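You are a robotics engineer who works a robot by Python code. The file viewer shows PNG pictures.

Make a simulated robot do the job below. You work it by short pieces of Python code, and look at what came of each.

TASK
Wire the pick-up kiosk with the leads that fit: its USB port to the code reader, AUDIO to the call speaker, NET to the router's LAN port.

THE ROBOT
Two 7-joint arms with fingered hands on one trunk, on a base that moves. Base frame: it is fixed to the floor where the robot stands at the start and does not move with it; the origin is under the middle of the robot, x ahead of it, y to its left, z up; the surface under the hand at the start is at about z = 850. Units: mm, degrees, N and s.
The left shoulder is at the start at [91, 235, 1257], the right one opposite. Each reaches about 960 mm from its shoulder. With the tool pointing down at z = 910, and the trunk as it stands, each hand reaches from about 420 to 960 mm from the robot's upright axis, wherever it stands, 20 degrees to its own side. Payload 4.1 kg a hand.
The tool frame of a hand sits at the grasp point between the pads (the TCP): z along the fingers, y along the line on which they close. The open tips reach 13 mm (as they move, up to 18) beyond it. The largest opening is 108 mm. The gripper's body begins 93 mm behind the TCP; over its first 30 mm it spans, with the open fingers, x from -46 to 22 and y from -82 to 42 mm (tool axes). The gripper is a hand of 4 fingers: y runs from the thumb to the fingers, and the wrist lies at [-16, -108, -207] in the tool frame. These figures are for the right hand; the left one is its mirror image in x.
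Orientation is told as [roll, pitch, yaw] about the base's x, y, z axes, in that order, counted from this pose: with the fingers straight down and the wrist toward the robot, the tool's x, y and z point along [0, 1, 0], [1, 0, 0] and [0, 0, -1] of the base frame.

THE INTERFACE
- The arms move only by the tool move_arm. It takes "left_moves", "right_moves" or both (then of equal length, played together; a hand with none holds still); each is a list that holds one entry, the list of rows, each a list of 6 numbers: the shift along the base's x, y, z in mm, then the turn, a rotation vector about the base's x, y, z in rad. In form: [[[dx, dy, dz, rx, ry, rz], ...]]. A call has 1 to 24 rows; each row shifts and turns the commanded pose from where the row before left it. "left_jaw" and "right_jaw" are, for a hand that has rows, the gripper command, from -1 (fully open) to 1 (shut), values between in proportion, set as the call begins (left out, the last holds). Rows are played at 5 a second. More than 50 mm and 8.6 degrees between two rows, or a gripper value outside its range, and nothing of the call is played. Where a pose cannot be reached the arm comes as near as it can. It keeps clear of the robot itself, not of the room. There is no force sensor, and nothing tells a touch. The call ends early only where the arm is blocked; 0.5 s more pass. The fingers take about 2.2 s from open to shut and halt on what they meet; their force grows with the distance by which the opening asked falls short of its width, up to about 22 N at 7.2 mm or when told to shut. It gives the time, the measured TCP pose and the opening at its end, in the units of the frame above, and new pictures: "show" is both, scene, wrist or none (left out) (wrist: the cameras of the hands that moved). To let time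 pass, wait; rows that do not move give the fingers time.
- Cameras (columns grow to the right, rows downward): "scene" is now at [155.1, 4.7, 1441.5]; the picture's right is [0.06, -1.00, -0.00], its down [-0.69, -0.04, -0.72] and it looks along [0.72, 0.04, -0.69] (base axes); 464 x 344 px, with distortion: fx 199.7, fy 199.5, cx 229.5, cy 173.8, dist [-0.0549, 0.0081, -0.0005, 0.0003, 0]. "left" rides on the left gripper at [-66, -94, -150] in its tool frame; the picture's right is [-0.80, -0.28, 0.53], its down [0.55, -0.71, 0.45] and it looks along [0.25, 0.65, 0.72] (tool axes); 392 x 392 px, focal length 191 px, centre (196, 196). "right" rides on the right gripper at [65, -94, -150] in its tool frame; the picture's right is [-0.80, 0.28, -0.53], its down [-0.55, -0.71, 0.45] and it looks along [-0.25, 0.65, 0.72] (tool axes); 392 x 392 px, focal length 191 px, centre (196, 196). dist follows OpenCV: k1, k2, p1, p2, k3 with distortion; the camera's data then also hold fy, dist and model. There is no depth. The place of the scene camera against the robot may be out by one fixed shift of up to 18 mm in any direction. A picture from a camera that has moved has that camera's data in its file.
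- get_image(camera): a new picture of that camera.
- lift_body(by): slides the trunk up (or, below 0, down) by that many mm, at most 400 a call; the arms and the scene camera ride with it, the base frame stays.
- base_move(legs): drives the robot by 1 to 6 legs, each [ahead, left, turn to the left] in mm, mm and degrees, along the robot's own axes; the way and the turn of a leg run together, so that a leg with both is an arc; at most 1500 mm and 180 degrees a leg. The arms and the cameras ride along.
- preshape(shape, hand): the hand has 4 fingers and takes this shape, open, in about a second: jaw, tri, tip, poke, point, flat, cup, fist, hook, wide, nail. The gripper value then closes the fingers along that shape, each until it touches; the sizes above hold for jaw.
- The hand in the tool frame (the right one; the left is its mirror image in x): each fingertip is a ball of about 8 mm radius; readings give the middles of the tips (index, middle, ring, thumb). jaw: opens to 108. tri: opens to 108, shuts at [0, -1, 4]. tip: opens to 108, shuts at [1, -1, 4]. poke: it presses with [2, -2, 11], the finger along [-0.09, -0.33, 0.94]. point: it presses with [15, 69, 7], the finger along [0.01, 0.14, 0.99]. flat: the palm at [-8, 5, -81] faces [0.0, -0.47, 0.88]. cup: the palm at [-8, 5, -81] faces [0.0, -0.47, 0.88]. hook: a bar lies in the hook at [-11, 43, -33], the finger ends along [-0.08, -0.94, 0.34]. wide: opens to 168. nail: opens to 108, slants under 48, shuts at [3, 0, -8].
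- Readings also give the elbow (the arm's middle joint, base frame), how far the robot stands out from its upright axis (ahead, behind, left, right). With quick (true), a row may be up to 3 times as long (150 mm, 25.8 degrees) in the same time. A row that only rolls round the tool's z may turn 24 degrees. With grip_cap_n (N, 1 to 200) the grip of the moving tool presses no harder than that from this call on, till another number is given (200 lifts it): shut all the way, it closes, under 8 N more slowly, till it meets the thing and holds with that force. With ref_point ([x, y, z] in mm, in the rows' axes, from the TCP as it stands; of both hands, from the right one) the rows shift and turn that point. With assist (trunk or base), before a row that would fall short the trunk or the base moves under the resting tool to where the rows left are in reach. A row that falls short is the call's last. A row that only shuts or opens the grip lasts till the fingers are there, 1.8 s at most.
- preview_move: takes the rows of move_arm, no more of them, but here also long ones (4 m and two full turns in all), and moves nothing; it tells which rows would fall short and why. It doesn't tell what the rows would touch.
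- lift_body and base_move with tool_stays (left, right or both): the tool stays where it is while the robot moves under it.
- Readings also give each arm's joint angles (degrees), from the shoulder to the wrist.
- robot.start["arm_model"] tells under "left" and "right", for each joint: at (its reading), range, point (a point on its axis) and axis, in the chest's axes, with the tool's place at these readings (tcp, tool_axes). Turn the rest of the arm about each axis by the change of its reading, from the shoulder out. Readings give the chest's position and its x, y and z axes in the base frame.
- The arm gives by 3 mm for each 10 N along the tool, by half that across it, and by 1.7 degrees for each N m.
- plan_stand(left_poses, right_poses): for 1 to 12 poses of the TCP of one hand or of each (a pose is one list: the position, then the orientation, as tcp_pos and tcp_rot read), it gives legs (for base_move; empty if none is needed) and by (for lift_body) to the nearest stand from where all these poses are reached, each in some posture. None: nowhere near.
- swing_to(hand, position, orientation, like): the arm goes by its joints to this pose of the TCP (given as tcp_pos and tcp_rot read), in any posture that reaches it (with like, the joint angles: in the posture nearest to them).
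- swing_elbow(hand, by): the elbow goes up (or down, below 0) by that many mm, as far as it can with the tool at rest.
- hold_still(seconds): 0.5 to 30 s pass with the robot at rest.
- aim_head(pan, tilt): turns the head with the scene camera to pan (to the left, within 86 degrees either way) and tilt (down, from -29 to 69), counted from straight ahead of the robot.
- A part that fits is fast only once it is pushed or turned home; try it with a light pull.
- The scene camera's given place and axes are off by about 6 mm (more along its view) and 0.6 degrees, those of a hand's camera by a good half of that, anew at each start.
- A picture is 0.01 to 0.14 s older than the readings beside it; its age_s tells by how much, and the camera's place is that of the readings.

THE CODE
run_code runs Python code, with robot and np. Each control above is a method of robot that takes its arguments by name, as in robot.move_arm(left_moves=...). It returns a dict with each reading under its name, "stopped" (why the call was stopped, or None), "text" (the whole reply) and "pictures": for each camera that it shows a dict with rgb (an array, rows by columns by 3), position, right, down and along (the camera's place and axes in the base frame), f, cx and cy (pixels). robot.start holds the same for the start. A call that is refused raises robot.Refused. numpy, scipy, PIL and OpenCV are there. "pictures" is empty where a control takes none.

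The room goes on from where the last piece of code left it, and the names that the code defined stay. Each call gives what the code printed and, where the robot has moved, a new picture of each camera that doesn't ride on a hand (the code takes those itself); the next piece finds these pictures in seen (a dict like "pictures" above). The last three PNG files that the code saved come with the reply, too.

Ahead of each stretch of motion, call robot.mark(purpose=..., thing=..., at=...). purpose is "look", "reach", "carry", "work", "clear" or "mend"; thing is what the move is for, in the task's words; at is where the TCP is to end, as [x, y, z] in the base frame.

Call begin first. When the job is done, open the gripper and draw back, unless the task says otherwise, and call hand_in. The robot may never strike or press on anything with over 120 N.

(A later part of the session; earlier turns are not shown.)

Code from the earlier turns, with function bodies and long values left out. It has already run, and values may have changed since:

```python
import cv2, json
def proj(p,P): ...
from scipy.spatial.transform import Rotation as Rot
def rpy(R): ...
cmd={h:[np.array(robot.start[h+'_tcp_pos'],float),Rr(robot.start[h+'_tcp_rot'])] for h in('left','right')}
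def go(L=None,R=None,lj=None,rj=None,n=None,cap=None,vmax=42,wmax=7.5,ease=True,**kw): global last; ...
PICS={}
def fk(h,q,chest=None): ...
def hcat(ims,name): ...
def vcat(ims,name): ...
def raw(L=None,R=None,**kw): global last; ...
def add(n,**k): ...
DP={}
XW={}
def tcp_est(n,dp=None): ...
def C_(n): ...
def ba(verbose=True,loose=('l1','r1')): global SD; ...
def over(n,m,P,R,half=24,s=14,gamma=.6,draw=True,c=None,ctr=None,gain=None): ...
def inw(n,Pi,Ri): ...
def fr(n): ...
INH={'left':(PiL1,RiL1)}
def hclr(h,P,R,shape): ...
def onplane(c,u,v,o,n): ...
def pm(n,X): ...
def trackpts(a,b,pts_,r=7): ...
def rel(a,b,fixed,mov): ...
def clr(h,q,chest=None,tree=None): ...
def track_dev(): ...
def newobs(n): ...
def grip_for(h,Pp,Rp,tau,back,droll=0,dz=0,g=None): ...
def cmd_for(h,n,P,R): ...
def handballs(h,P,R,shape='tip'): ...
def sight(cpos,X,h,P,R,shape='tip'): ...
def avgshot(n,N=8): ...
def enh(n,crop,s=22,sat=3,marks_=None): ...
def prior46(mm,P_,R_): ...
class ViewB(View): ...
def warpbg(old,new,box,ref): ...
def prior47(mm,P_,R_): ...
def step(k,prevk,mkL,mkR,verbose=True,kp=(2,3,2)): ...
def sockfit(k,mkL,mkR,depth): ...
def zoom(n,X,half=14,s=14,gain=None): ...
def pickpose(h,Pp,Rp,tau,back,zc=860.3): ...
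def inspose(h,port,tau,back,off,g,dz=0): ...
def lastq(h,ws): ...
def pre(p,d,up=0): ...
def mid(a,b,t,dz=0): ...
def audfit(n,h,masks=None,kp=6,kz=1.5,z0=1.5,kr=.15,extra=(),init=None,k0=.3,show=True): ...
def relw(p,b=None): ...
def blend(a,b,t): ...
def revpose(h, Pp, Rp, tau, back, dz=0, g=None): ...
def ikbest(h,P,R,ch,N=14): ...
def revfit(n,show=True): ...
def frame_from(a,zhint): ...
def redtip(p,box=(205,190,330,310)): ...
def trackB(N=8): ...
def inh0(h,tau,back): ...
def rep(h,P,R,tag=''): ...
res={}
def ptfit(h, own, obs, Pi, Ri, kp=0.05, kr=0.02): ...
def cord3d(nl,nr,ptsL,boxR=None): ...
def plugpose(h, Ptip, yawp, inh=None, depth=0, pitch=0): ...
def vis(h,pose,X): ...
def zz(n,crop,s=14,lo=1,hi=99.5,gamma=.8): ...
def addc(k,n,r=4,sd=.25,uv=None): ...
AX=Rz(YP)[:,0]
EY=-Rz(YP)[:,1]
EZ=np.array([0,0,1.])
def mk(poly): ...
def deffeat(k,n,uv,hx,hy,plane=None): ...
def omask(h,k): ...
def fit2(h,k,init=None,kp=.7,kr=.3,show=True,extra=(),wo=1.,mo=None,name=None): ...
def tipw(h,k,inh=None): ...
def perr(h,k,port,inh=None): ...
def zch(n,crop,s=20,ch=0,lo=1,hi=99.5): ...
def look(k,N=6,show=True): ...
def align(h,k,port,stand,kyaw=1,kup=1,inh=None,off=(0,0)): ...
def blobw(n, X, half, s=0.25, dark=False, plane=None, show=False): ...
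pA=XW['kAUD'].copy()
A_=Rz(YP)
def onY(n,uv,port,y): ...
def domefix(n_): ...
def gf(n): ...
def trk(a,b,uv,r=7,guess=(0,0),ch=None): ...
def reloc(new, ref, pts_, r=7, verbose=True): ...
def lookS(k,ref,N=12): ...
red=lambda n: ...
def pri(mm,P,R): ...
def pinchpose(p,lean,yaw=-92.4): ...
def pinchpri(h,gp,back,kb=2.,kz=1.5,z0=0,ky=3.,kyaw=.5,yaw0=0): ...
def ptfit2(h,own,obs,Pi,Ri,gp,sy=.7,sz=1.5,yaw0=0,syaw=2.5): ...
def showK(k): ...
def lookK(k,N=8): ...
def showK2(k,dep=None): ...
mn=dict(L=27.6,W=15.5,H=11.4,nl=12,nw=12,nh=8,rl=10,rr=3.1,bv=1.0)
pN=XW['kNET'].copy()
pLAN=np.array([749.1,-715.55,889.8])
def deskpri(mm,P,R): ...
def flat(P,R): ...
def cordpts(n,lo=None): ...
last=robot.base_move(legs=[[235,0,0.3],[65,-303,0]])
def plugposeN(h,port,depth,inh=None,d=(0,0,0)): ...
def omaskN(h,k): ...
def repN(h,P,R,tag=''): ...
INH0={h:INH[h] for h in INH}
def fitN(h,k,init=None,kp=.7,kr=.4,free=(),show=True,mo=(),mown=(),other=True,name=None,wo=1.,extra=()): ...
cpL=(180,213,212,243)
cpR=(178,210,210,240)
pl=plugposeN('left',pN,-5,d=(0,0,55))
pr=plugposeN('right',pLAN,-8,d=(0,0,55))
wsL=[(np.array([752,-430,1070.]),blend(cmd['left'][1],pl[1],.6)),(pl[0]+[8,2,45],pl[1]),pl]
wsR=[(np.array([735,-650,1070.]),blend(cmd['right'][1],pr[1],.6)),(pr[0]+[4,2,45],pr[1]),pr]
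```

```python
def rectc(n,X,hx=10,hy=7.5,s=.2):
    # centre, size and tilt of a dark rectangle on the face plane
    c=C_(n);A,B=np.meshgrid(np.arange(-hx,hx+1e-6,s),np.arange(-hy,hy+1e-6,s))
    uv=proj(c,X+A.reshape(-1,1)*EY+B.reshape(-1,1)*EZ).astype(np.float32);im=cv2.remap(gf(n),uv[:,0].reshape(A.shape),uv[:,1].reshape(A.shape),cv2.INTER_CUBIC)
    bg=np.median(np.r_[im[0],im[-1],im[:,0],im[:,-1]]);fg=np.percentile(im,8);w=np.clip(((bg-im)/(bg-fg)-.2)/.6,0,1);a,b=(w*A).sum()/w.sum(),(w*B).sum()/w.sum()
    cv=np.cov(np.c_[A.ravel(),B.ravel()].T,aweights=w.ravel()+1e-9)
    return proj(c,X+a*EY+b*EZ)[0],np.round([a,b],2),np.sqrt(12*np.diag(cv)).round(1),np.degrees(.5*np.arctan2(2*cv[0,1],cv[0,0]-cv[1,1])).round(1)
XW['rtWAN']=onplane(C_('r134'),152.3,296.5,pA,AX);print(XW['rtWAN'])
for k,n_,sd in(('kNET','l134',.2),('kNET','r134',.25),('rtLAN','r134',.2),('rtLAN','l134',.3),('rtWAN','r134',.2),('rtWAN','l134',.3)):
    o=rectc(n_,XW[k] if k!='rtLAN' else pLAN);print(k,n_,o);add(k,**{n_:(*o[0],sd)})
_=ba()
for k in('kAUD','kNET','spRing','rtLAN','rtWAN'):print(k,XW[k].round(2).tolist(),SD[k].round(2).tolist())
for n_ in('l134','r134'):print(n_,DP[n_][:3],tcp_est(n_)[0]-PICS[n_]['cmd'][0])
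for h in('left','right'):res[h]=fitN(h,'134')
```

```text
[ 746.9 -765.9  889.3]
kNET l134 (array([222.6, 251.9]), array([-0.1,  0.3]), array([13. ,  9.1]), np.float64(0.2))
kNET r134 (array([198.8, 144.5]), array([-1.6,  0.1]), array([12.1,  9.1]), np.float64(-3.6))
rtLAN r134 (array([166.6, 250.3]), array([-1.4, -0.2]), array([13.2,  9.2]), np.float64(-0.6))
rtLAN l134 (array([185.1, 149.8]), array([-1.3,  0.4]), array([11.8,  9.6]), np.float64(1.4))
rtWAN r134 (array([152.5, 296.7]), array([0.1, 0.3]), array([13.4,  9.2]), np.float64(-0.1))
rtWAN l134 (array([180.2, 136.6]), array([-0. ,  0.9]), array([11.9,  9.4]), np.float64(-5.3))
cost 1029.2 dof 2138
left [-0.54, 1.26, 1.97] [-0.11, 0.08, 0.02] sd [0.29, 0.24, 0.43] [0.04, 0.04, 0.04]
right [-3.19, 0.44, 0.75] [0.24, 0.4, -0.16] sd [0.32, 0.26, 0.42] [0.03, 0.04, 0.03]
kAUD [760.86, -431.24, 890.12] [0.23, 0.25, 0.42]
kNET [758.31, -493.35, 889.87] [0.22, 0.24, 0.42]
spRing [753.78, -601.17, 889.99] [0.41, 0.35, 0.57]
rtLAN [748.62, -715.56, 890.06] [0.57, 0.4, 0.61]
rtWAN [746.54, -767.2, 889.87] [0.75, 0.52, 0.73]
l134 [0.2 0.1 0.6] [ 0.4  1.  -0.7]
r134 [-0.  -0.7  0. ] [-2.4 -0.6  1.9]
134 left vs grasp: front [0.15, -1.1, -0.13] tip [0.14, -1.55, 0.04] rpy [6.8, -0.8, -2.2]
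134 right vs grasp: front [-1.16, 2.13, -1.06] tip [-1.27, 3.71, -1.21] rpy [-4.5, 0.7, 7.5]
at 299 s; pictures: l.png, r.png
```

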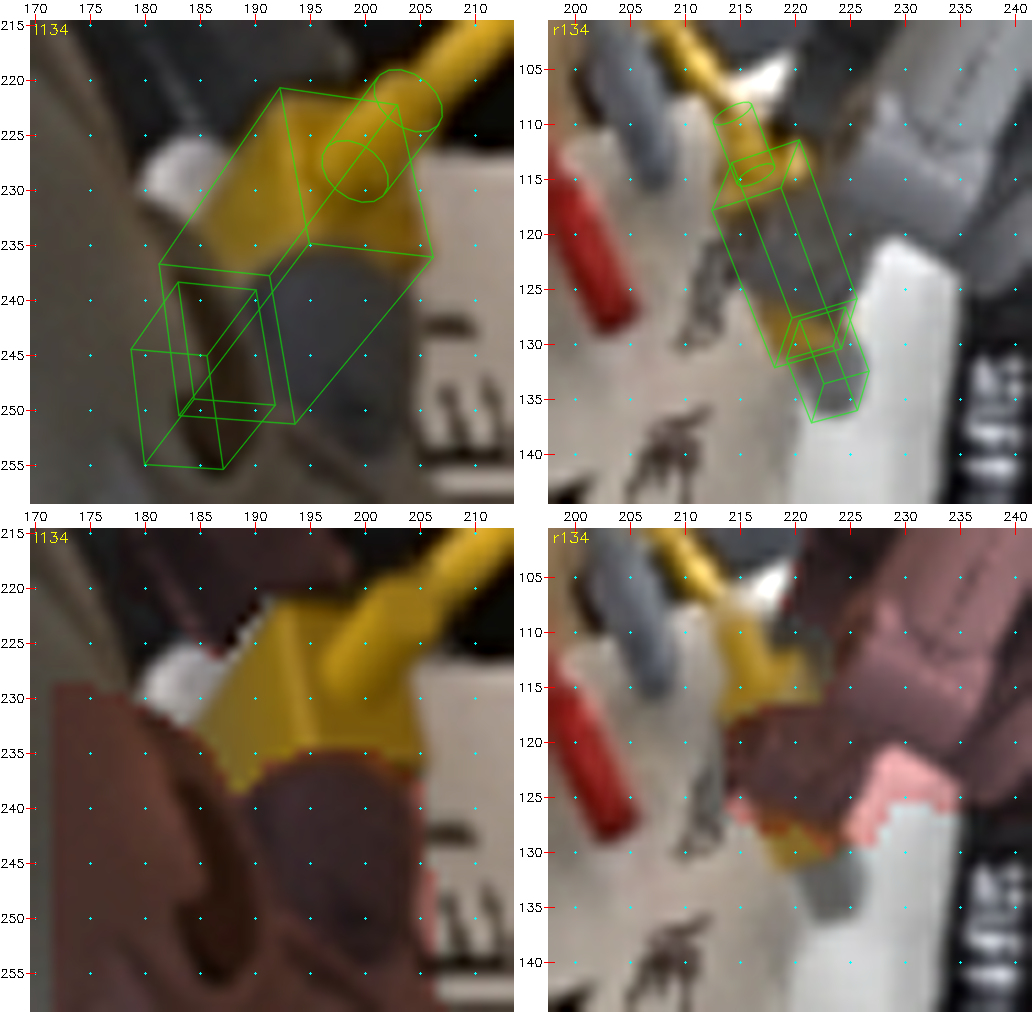

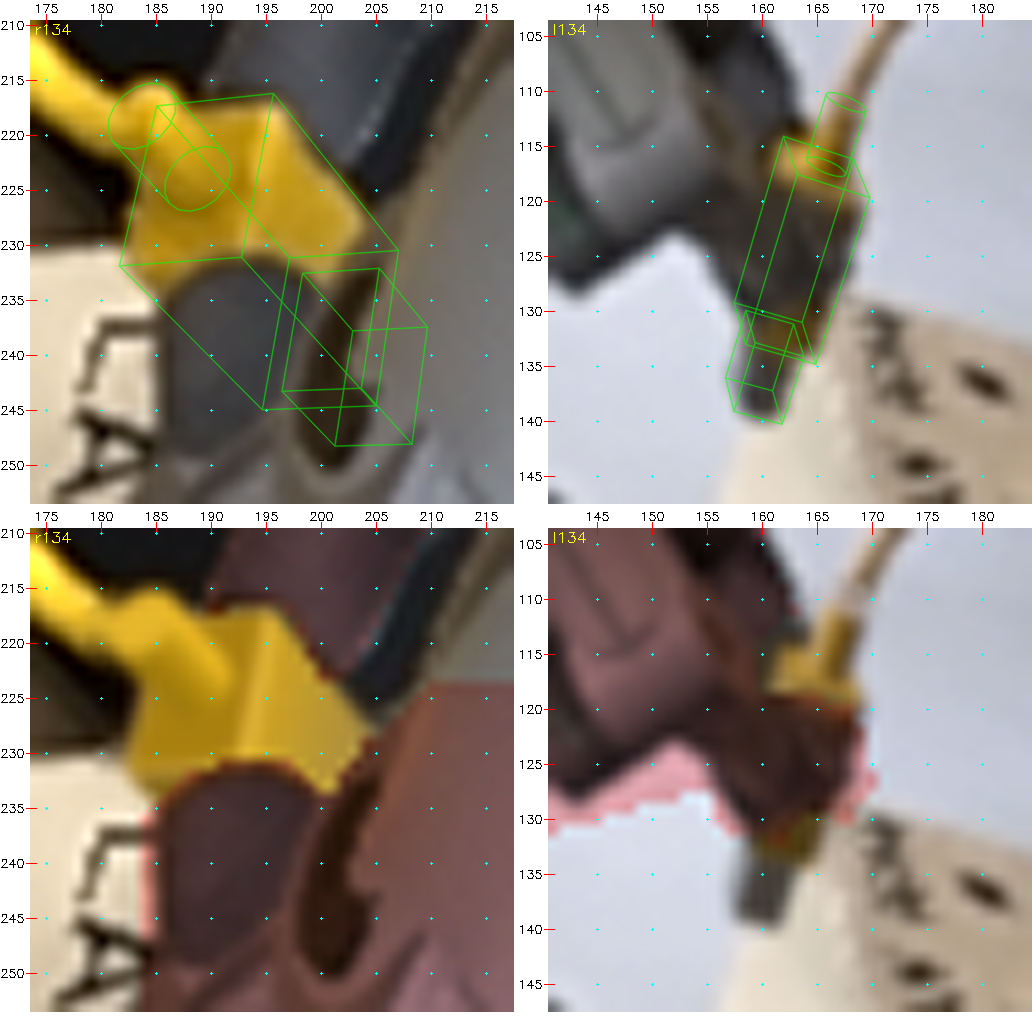

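```python
pN=XW['kNET'].copy();pN[2]=889.95;pLAN=np.array([748.8,-715.56,890.0]);pA=XW['kAUD'].copy();pS=XW['spRing'].copy()
for k,n_,uv,hx,hy in[('rtW','r134',(172,286),8,8),('rtA','r134',(168,301),7,8),('rtN','r134',(164,316),7,8),('rtWp','r134',(152.5,296.7),10,7),('spkD','l134',(225,311),7,7),('spkO','l134',(221.5,294),6,7),('spkAA','l134',(233,334),6,7)]:
    print(k,deffeat(k,n_,uv,hx,hy))
def mix(h,k,ts):
    P0_,R0_=INH0[h];c0=np.array([-21,0,2.]);R=R0_@Rot.from_euler('xyz',ts,degrees=True).as_matrix()
    return P0_+R0_@(c0+np.array(k))-R@c0,R
INH['left']=mix('left',[-.1,-.25,-.1],[3.5,-.9,-1.2]);INH['right']=mix('right',[-1.2,-1.0,-.6],[-4.5,0,6])
for h in INH:repN(h,*INH[h])
pl=cmd_for('left','l134',*plugposeN('left',pN,-4));pr=plugposeN('right',pLAN,-3.5);pr2=cmd_for('right','r134',*pr);pr=((pr[0]+2*pr2[0])/3,pr2[1])
print(pl[0],rpy(pl[1]),pr[0],rpy(pr[1]),hclr('left',*pl,'nail'),hclr('right',*pr,'nail'))
q_=lastq('left',[pl]);print(clr('left',q_),fk('left',q_)[2][3])
```

```text
rtW [747.2, -755.5, 910.6]
rtA [746.6, -769.6, 910.3]
rtN [746.0, -782.5, 910.0]
rtWp [746.7, -767.2, 889.8]
spkD [760.8, -432.8, 912.1]
spkO [760.2, -447.6, 910.1]
spkAA [761.6, -414.8, 911.2]
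 left vs grasp: front [-0.07, -0.57, 0.23] tip [-0.08, -0.82, 0.42] rpy [3.5, -0.9, -1.2]
 right vs grasp: front [-1.3, 1.04, -0.59] tip [-1.36, 2.29, -0.59] rpy [-4.5, 0.0, 6.0]
[ 726.3 -492.8  888.1] [ 31.1  -3.3 -91.5] [ 720.3 -713.6  887.2] [-31.5  -4.4  81.6] {'kiosk': (17, 6), 'speaker': (52, 6), 'reader': (153, 5), 'router': (158, 2), 'roller': (96, 2), 'printer': (18, 13), 'lid': (89, 15)} {'kiosk': (147, 2), 'speaker': (57, 1), 'reader': (380, 2), 'router': (18, 6), 'roller': (22, 4), 'printer': (183, 2), 'lid': (282, 12)}
[130, 12, 37, 106, 154, 82] [ 485.4  -66.4 1073.8]
at 299 s; pictures: none, as the robot has not moved
```

```python
robot.mark(purpose='carry',thing='network lead',at=pl[0].round().tolist())
go(L=[(pl[0]+[-1,0,14],pl[1]),pl],R=[(pr[0]+[-3,0,14],pr[1]),pr],vmax=16)
print(last['left_elbow'],clr('left',np.array(last['left_joint angles'])),last['left_fingertips'],last['right_fingertips'])
look('135',10)
vcat([hcat([over('l135',mn,*inw('r135',*INH['right']),22,14),over('r135',mn,*inw('l135',*INH['left']),22,14)],None),hcat([over('r135',mn,*inw('r135',*INH['right']),22,14),over('l135',mn,*inw('l135',*INH['left']),22,14)],None)],'b.png');None
```

```text
left n 5 pos [ 727.  -491.7  888.1] rot [30.9, -3.2, -91.5] err [0.7 1.1 0. ] [ 0.1  0.2 -0. ] w 11.2
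right n 5 pos [ 717.8 -714.4  887. ] rot [-31.4, -4.8, 81.7] err [-2.5 -0.8 -0.2] [0.4 0.1 0.1] w 9.7
[529.7, -52.9, 1132.5] [146, 30, 39, 103, 151, 79] [[-2.9, 12.8, -6.6], [9.6, -1.8, -63.1], [27.2, -4.0, -70.8], [-0.7, -14.0, -8.9]] [[5.8, 13.5, -7.4], [-9.6, -3.6, -63.7], [-27.0, -4.2, -71.5], [1.2, -13.4, -8.8]]
['kLabA', 'scrT1', 'scrT2', 'scrT3', 'spkA', 'spkIO', 'spkAU', 'spkD', 'spkO', 'spkAA']
l135 10 dp [ 0.2  0.  -0.1] rms 0.72 tcp-cmd [ 1.   0.2 -0.1]
['kLabN', 'scrT0', 'scrT1', 'spkNp', 'spkN', 'rtA', 'rtN', 'rtWp']
r135 8 dp [-0.6  0.1  1.1] rms 1.3 tcp-cmd [-2.5 -0.5  0.3]
at 300 s; pictures: scene, a.png, b.png
```

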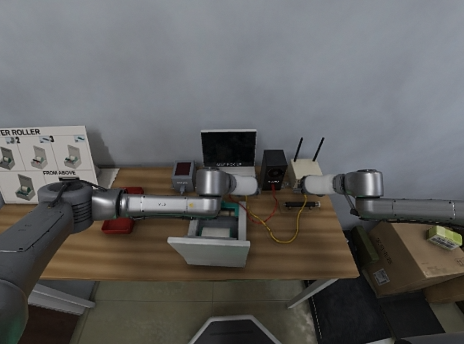

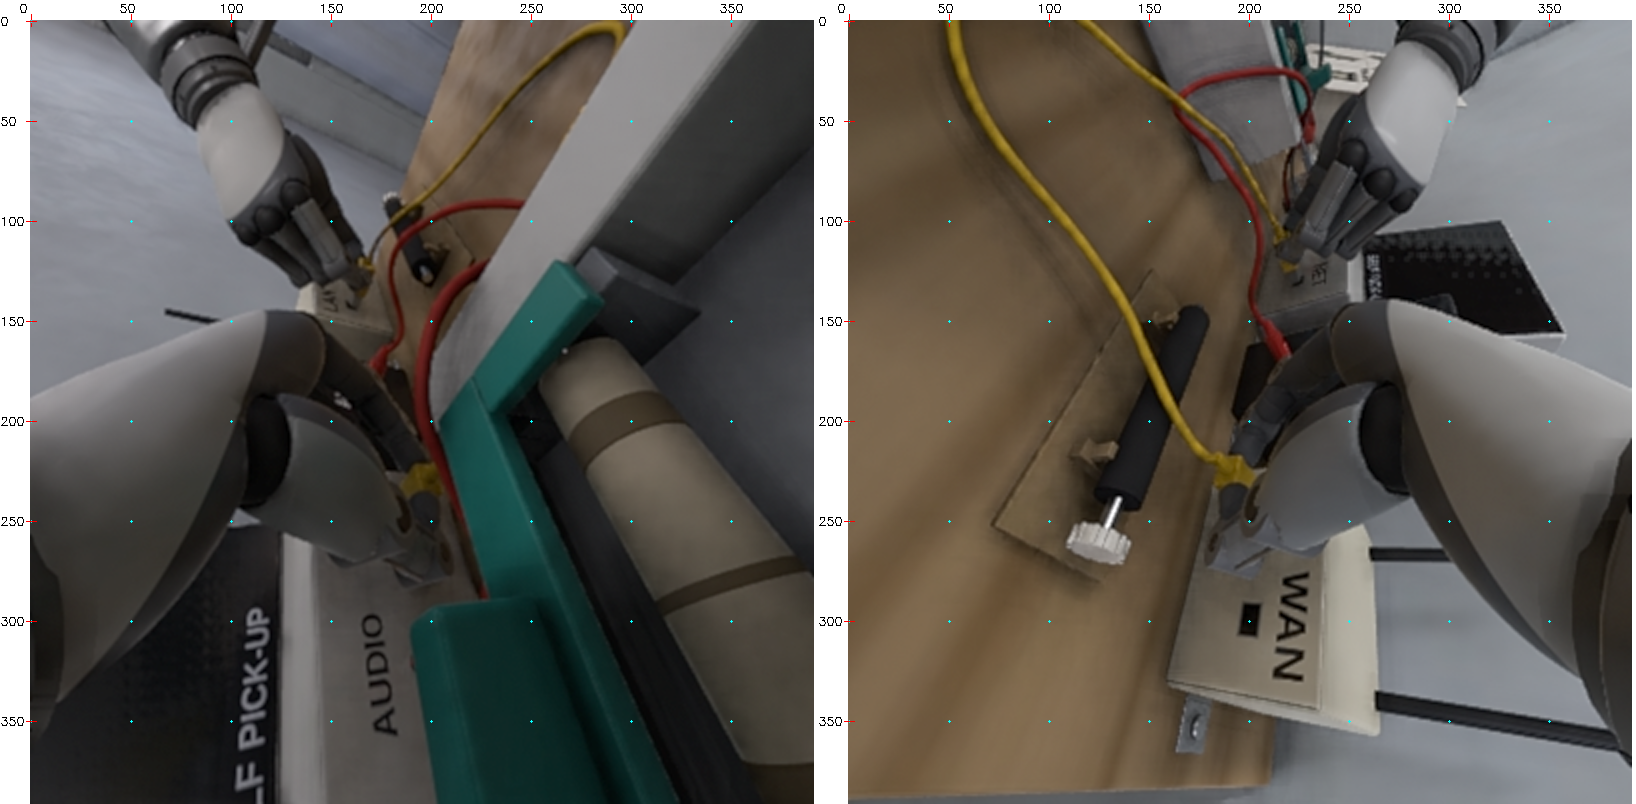

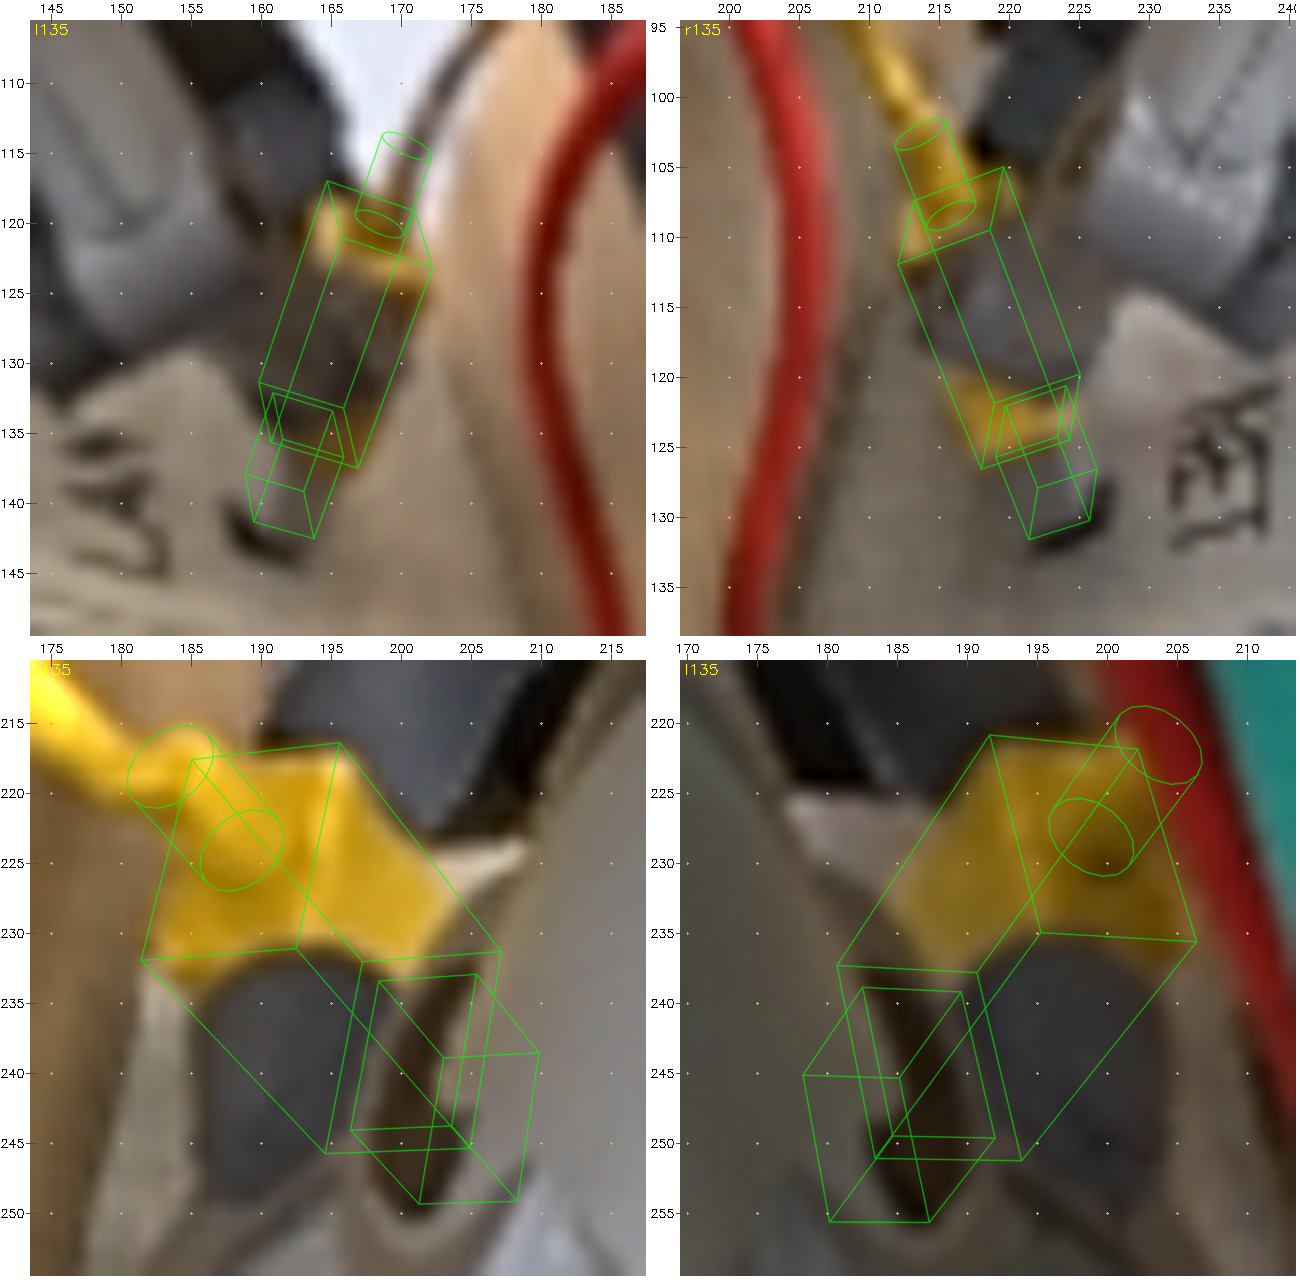

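```python
def errN(h,k,inh=None):
    port=pN if h=='left' else pLAN;P,R=inw(h[0]+k,*(inh or INH[h]));e=A_.T@(P+R[:,0]*12-port);r_=Rot.from_matrix(A_.T@R).as_euler('xyz',degrees=True)
    print(h,k,'tip-port',e.round(2).tolist(),'rpy',r_.round(1).tolist());return e,r_
def drawport(im,n,port,crop,s,w=13.2,hh=9.2):
    uv=proj(C_(n),[port+a*EY*w/2+b*EZ*hh/2 for a,b in((-1,-1),(1,-1),(1,1),(-1,1))]);uv=((uv-crop[:2]+.5)*s-.5+[30,20])
    cv2.polylines(im,[(uv*16).astype(np.int32)],True,(0,255,255),1,cv2.LINE_AA,4);return im
def showN(h,k,inh=None,name='a.png'):
    oth=('r' if h=='left' else 'l')+k;port=pN if h=='left' else pLAN;u=proj(C_(oth),port-AX*10)[0].round().astype(int);half=17;s=18
    crop=np.array([u[0]-half,u[1]-half,u[0]+half,u[1]+half]);P,R=inw(h[0]+k,*(inh or INH[h]))
    a=drawport(over(oth,mn,P,R,half,s,ctr=port-AX*10),oth,port,crop,s)
    hcat([a,zz(oth,tuple(crop),s,gamma=.7),over(h[0]+k,mn,P,R,22,13)],name)
errN('left','135');errN('right','135')
showN('right','135');showN('left','135',name='b.png')
```

```text
left 135 tip-port [-3.42, -0.89, 0.59] rpy [0.3, 0.0, -0.3]
right 135 tip-port [-4.36, -0.09, -0.96] rpy [0.4, 0.1, 0.1]
at 300 s; pictures: a.png, b.png
```

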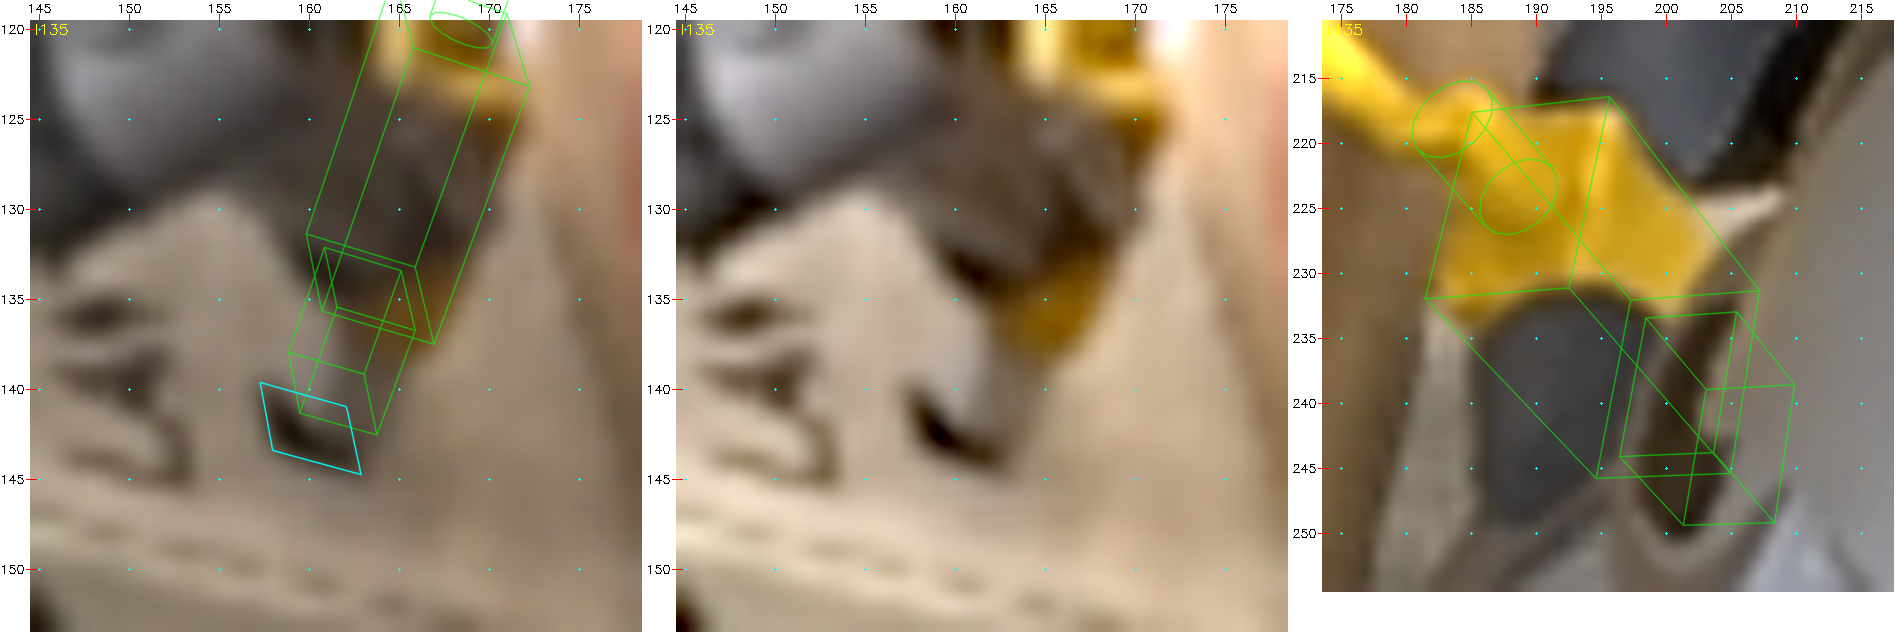

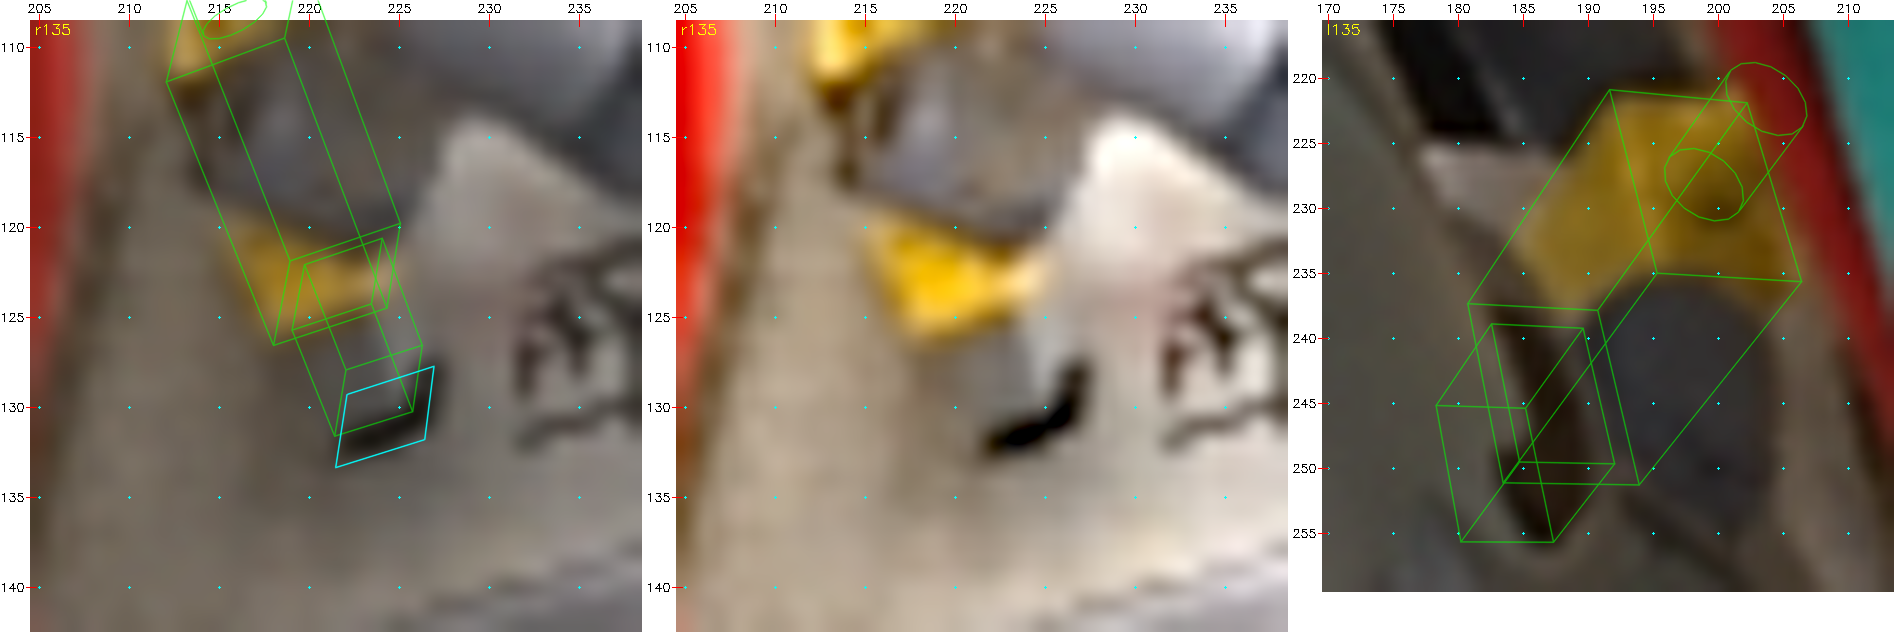

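```python
robot.mark(purpose='work',thing='network plugs into the NET and LAN ports',at=(cmd['left'][0]+AX*6).round().tolist())
raw(L=[list(A_@[2,.8,-.5]),list(A_@[2,0,0]),list(A_@[1.8,0,0])],R=[list(A_@[2,0,.9]),list(A_@[2,0,0]),list(A_@[2,0,0])])
look('136',10,show=False)
errN('left','136');errN('right','136')
showN('right','136');showN('left','136',name='b.png')
```

```text
left pos [ 731.3 -491.1  887. ] rot [30.8, -3.2, -91.5] err [-0.9  1.2 -0.6] [ 0.1  0.3 -0.1] w 10.9 [[-2.9, 12.8, -6.6], [-0.7, -14.0, -8.9]]
right pos [ 724.2 -713.3  888.4] rot [-31.5, -4.4, 81.8] err [-2.1  0.5  0.3] [0.  0.  0.2] w 10.3 [[2.9, 13.5, -7.0], [1.2, -13.4, -8.8]]
['kLabA', 'scrT1', 'scrT2', 'scrT3', 'spkA', 'rtL', 'spkIO', 'spkAU', 'spkD', 'spkO', 'spkAA']
l136 11 dp [0.4 0.4 0.5] rms 0.72 tcp-cmd [-0.3  1.1 -0. ]
['scrT0', 'scrT1', 'spkB', 'rtA', 'rtN', 'rtWp']
r136 6 dp [ 0.6  0.2 -0.2] rms 0.76 tcp-cmd [-1.9  1.2  0.1]
left 136 tip-port [1.07, 0.71, 0.15] rpy [0.3, 0.0, -0.3]
right 136 tip-port [2.14, 1.69, -0.26] rpy [-0.0, 0.1, 0.2]
at 301 s; pictures: scene, a.png, b.png
```

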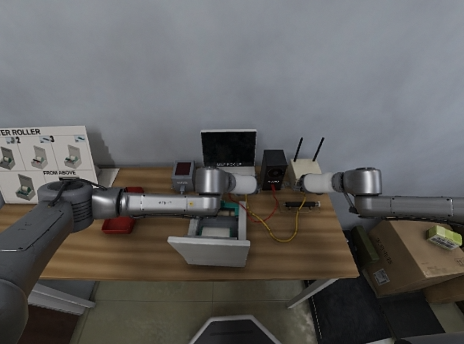

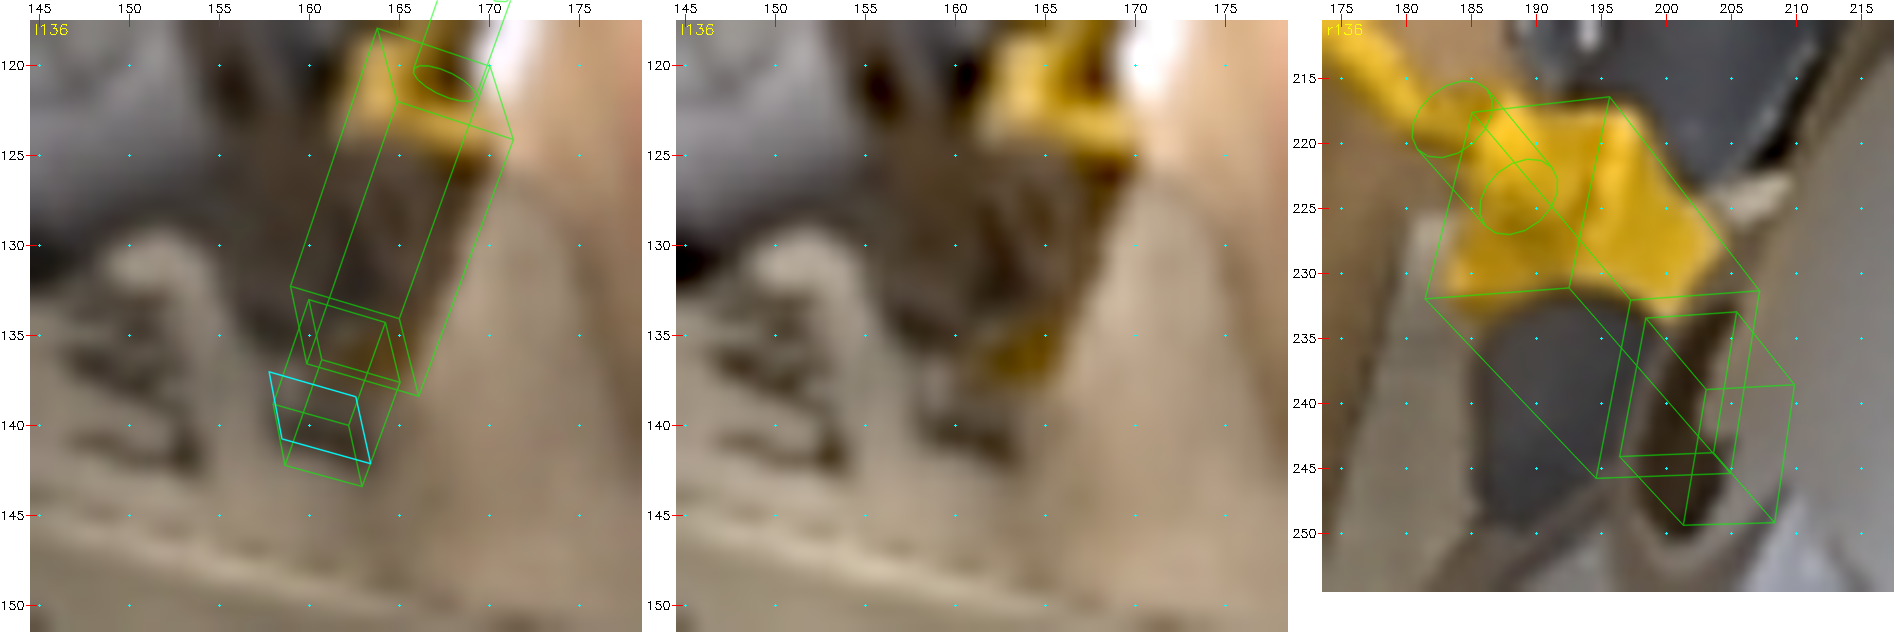

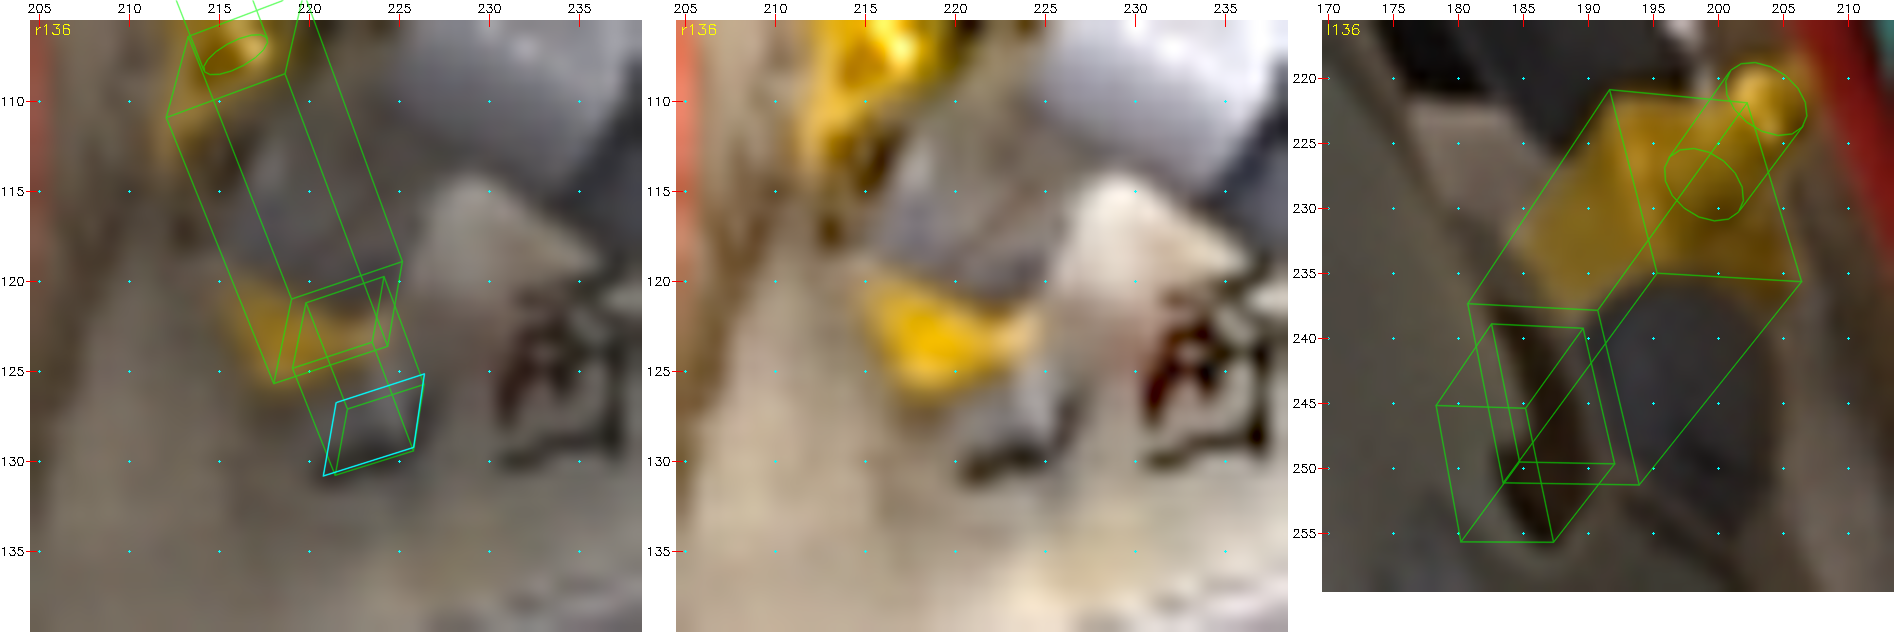

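```python
def portmask(h,k):
    oth=('r' if h=='left' else 'l')+k;port=pN if h=='left' else pLAN
    return [[tuple(p) for p in proj(C_(oth),[port+a*EY*8+b*EZ*6.5+AX*d for a,b,d in((-1,-1,0),(1,-1,0),(1,1,0),(-1,1,0))])]]
for h in('left','right'):
    res[h]=fitN(h,'136',mo=portmask(h,'136'),kr=.3);errN(h,'136',res[h])
```

```text
136 left vs grasp: front [0.38, -3.71, -0.42] tip [0.32, -4.89, -0.07] rpy [3.5, -1.7, -5.6]
left 136 tip-port [1.53, -3.38, -0.12] rpy [0.2, -1.0, -4.6]
136 right vs grasp: front [-0.91, 1.08, 0.63] tip [-0.94, 1.98, 0.73] rpy [-7.0, -0.5, 4.3]
right 136 tip-port [2.54, 1.24, 1.03] rpy [-2.5, -0.3, -1.5]
at 301 s; pictures: l.png, r.png
```

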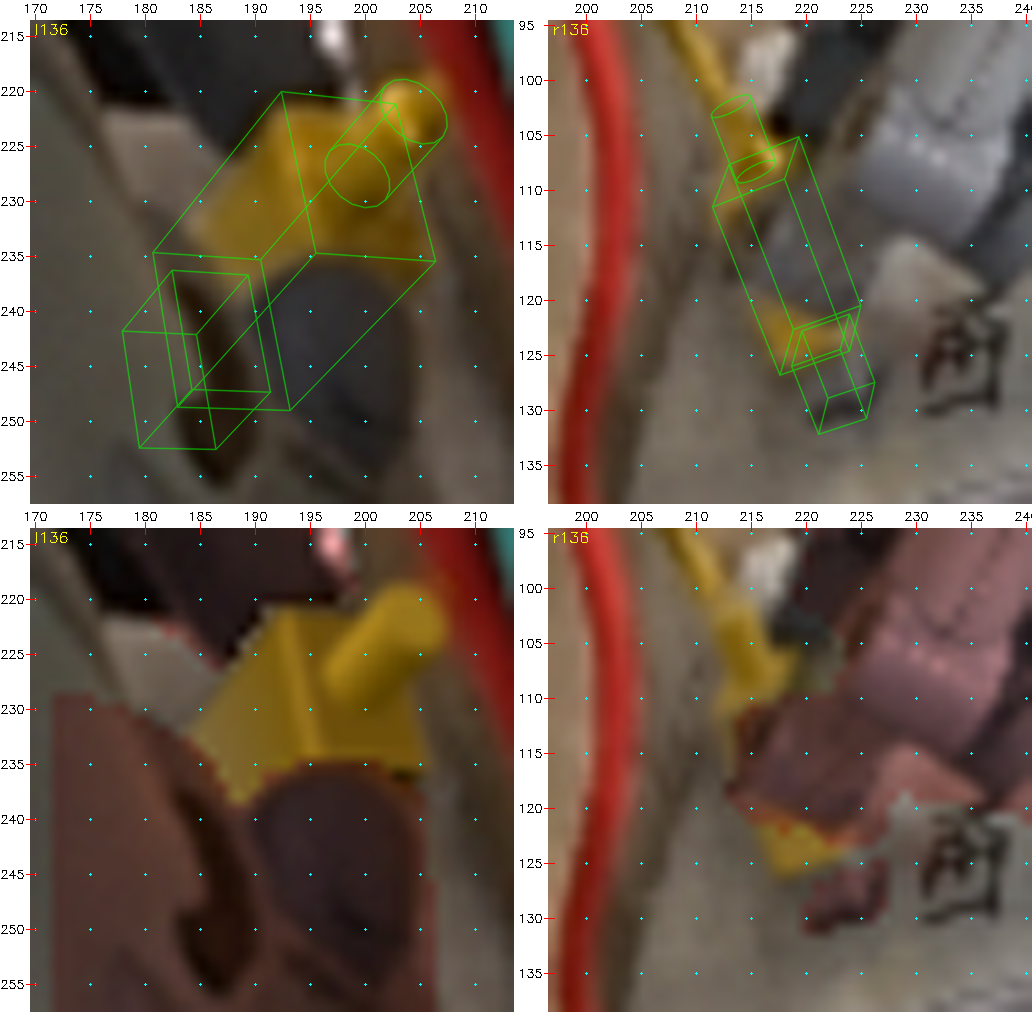

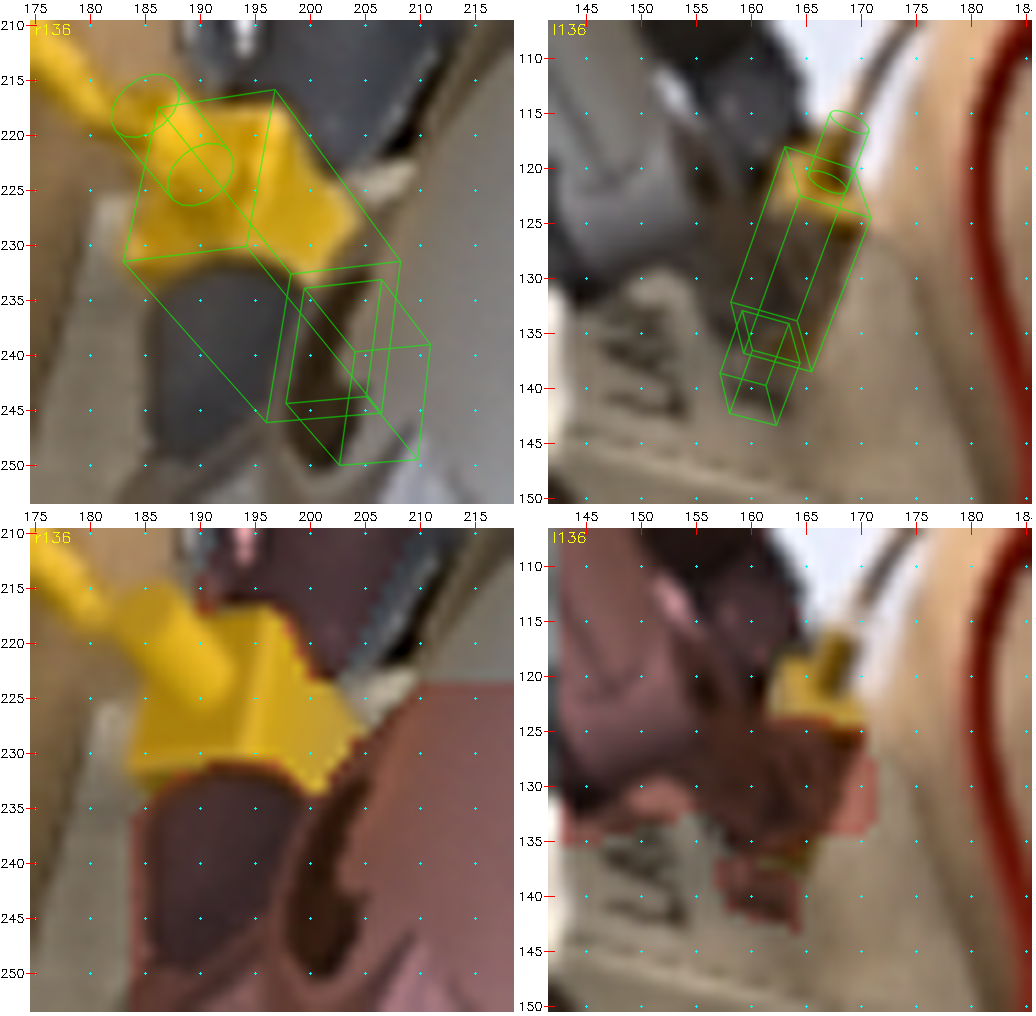

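```python
raw(L=[list(A_@[1.25,-.3,0])]*2,R=[list(A_@[1.25,0,0])]*2)
look('137',10,show=False)
errN('left','137');errN('right','137')
showN('right','137');showN('left','137',name='b.png')
```

```text
left pos [ 732.5 -491.9  887.5] rot [30.9, -3.2, -91.5] err [-2.1  1.1 -0.1] [ 0.1  0.2 -0. ] w 12.0 [[-2.6, 14.1, -7.5], [-0.7, -14.0, -8.9]]
right pos [ 726.8 -712.1  888. ] rot [-31.4, -4.4, 82.0] err [-2.   1.8 -0.1] [0.  0.1 0.4] w 10.4 [[2.2, 12.2, -6.9], [1.2, -13.4, -8.8]]
['kLabA', 'scrT1', 'scrT2', 'scrT3', 'spkA', 'rtL', 'spkIO', 'spkAU', 'spkD', 'spkO', 'spkAA']
l137 11 dp [0.8 0.1 0.1] rms 0.69 tcp-cmd [-1.1  1.1 -0. ]
['scrT0', 'scrT1', 'spkB', 'rtA', 'rtN', 'rtWp']
r137 6 dp [ 0.9 -0.5  0.4] rms 1.69 tcp-cmd [-2.4  1.2 -0.1]
left 137 tip-port [2.8, 0.02, 0.14] rpy [0.4, 0.0, -0.3]
right 137 tip-port [4.16, 1.72, -0.52] rpy [-0.0, 0.2, 0.3]
at 302 s; pictures: scene, a.png, b.png
```

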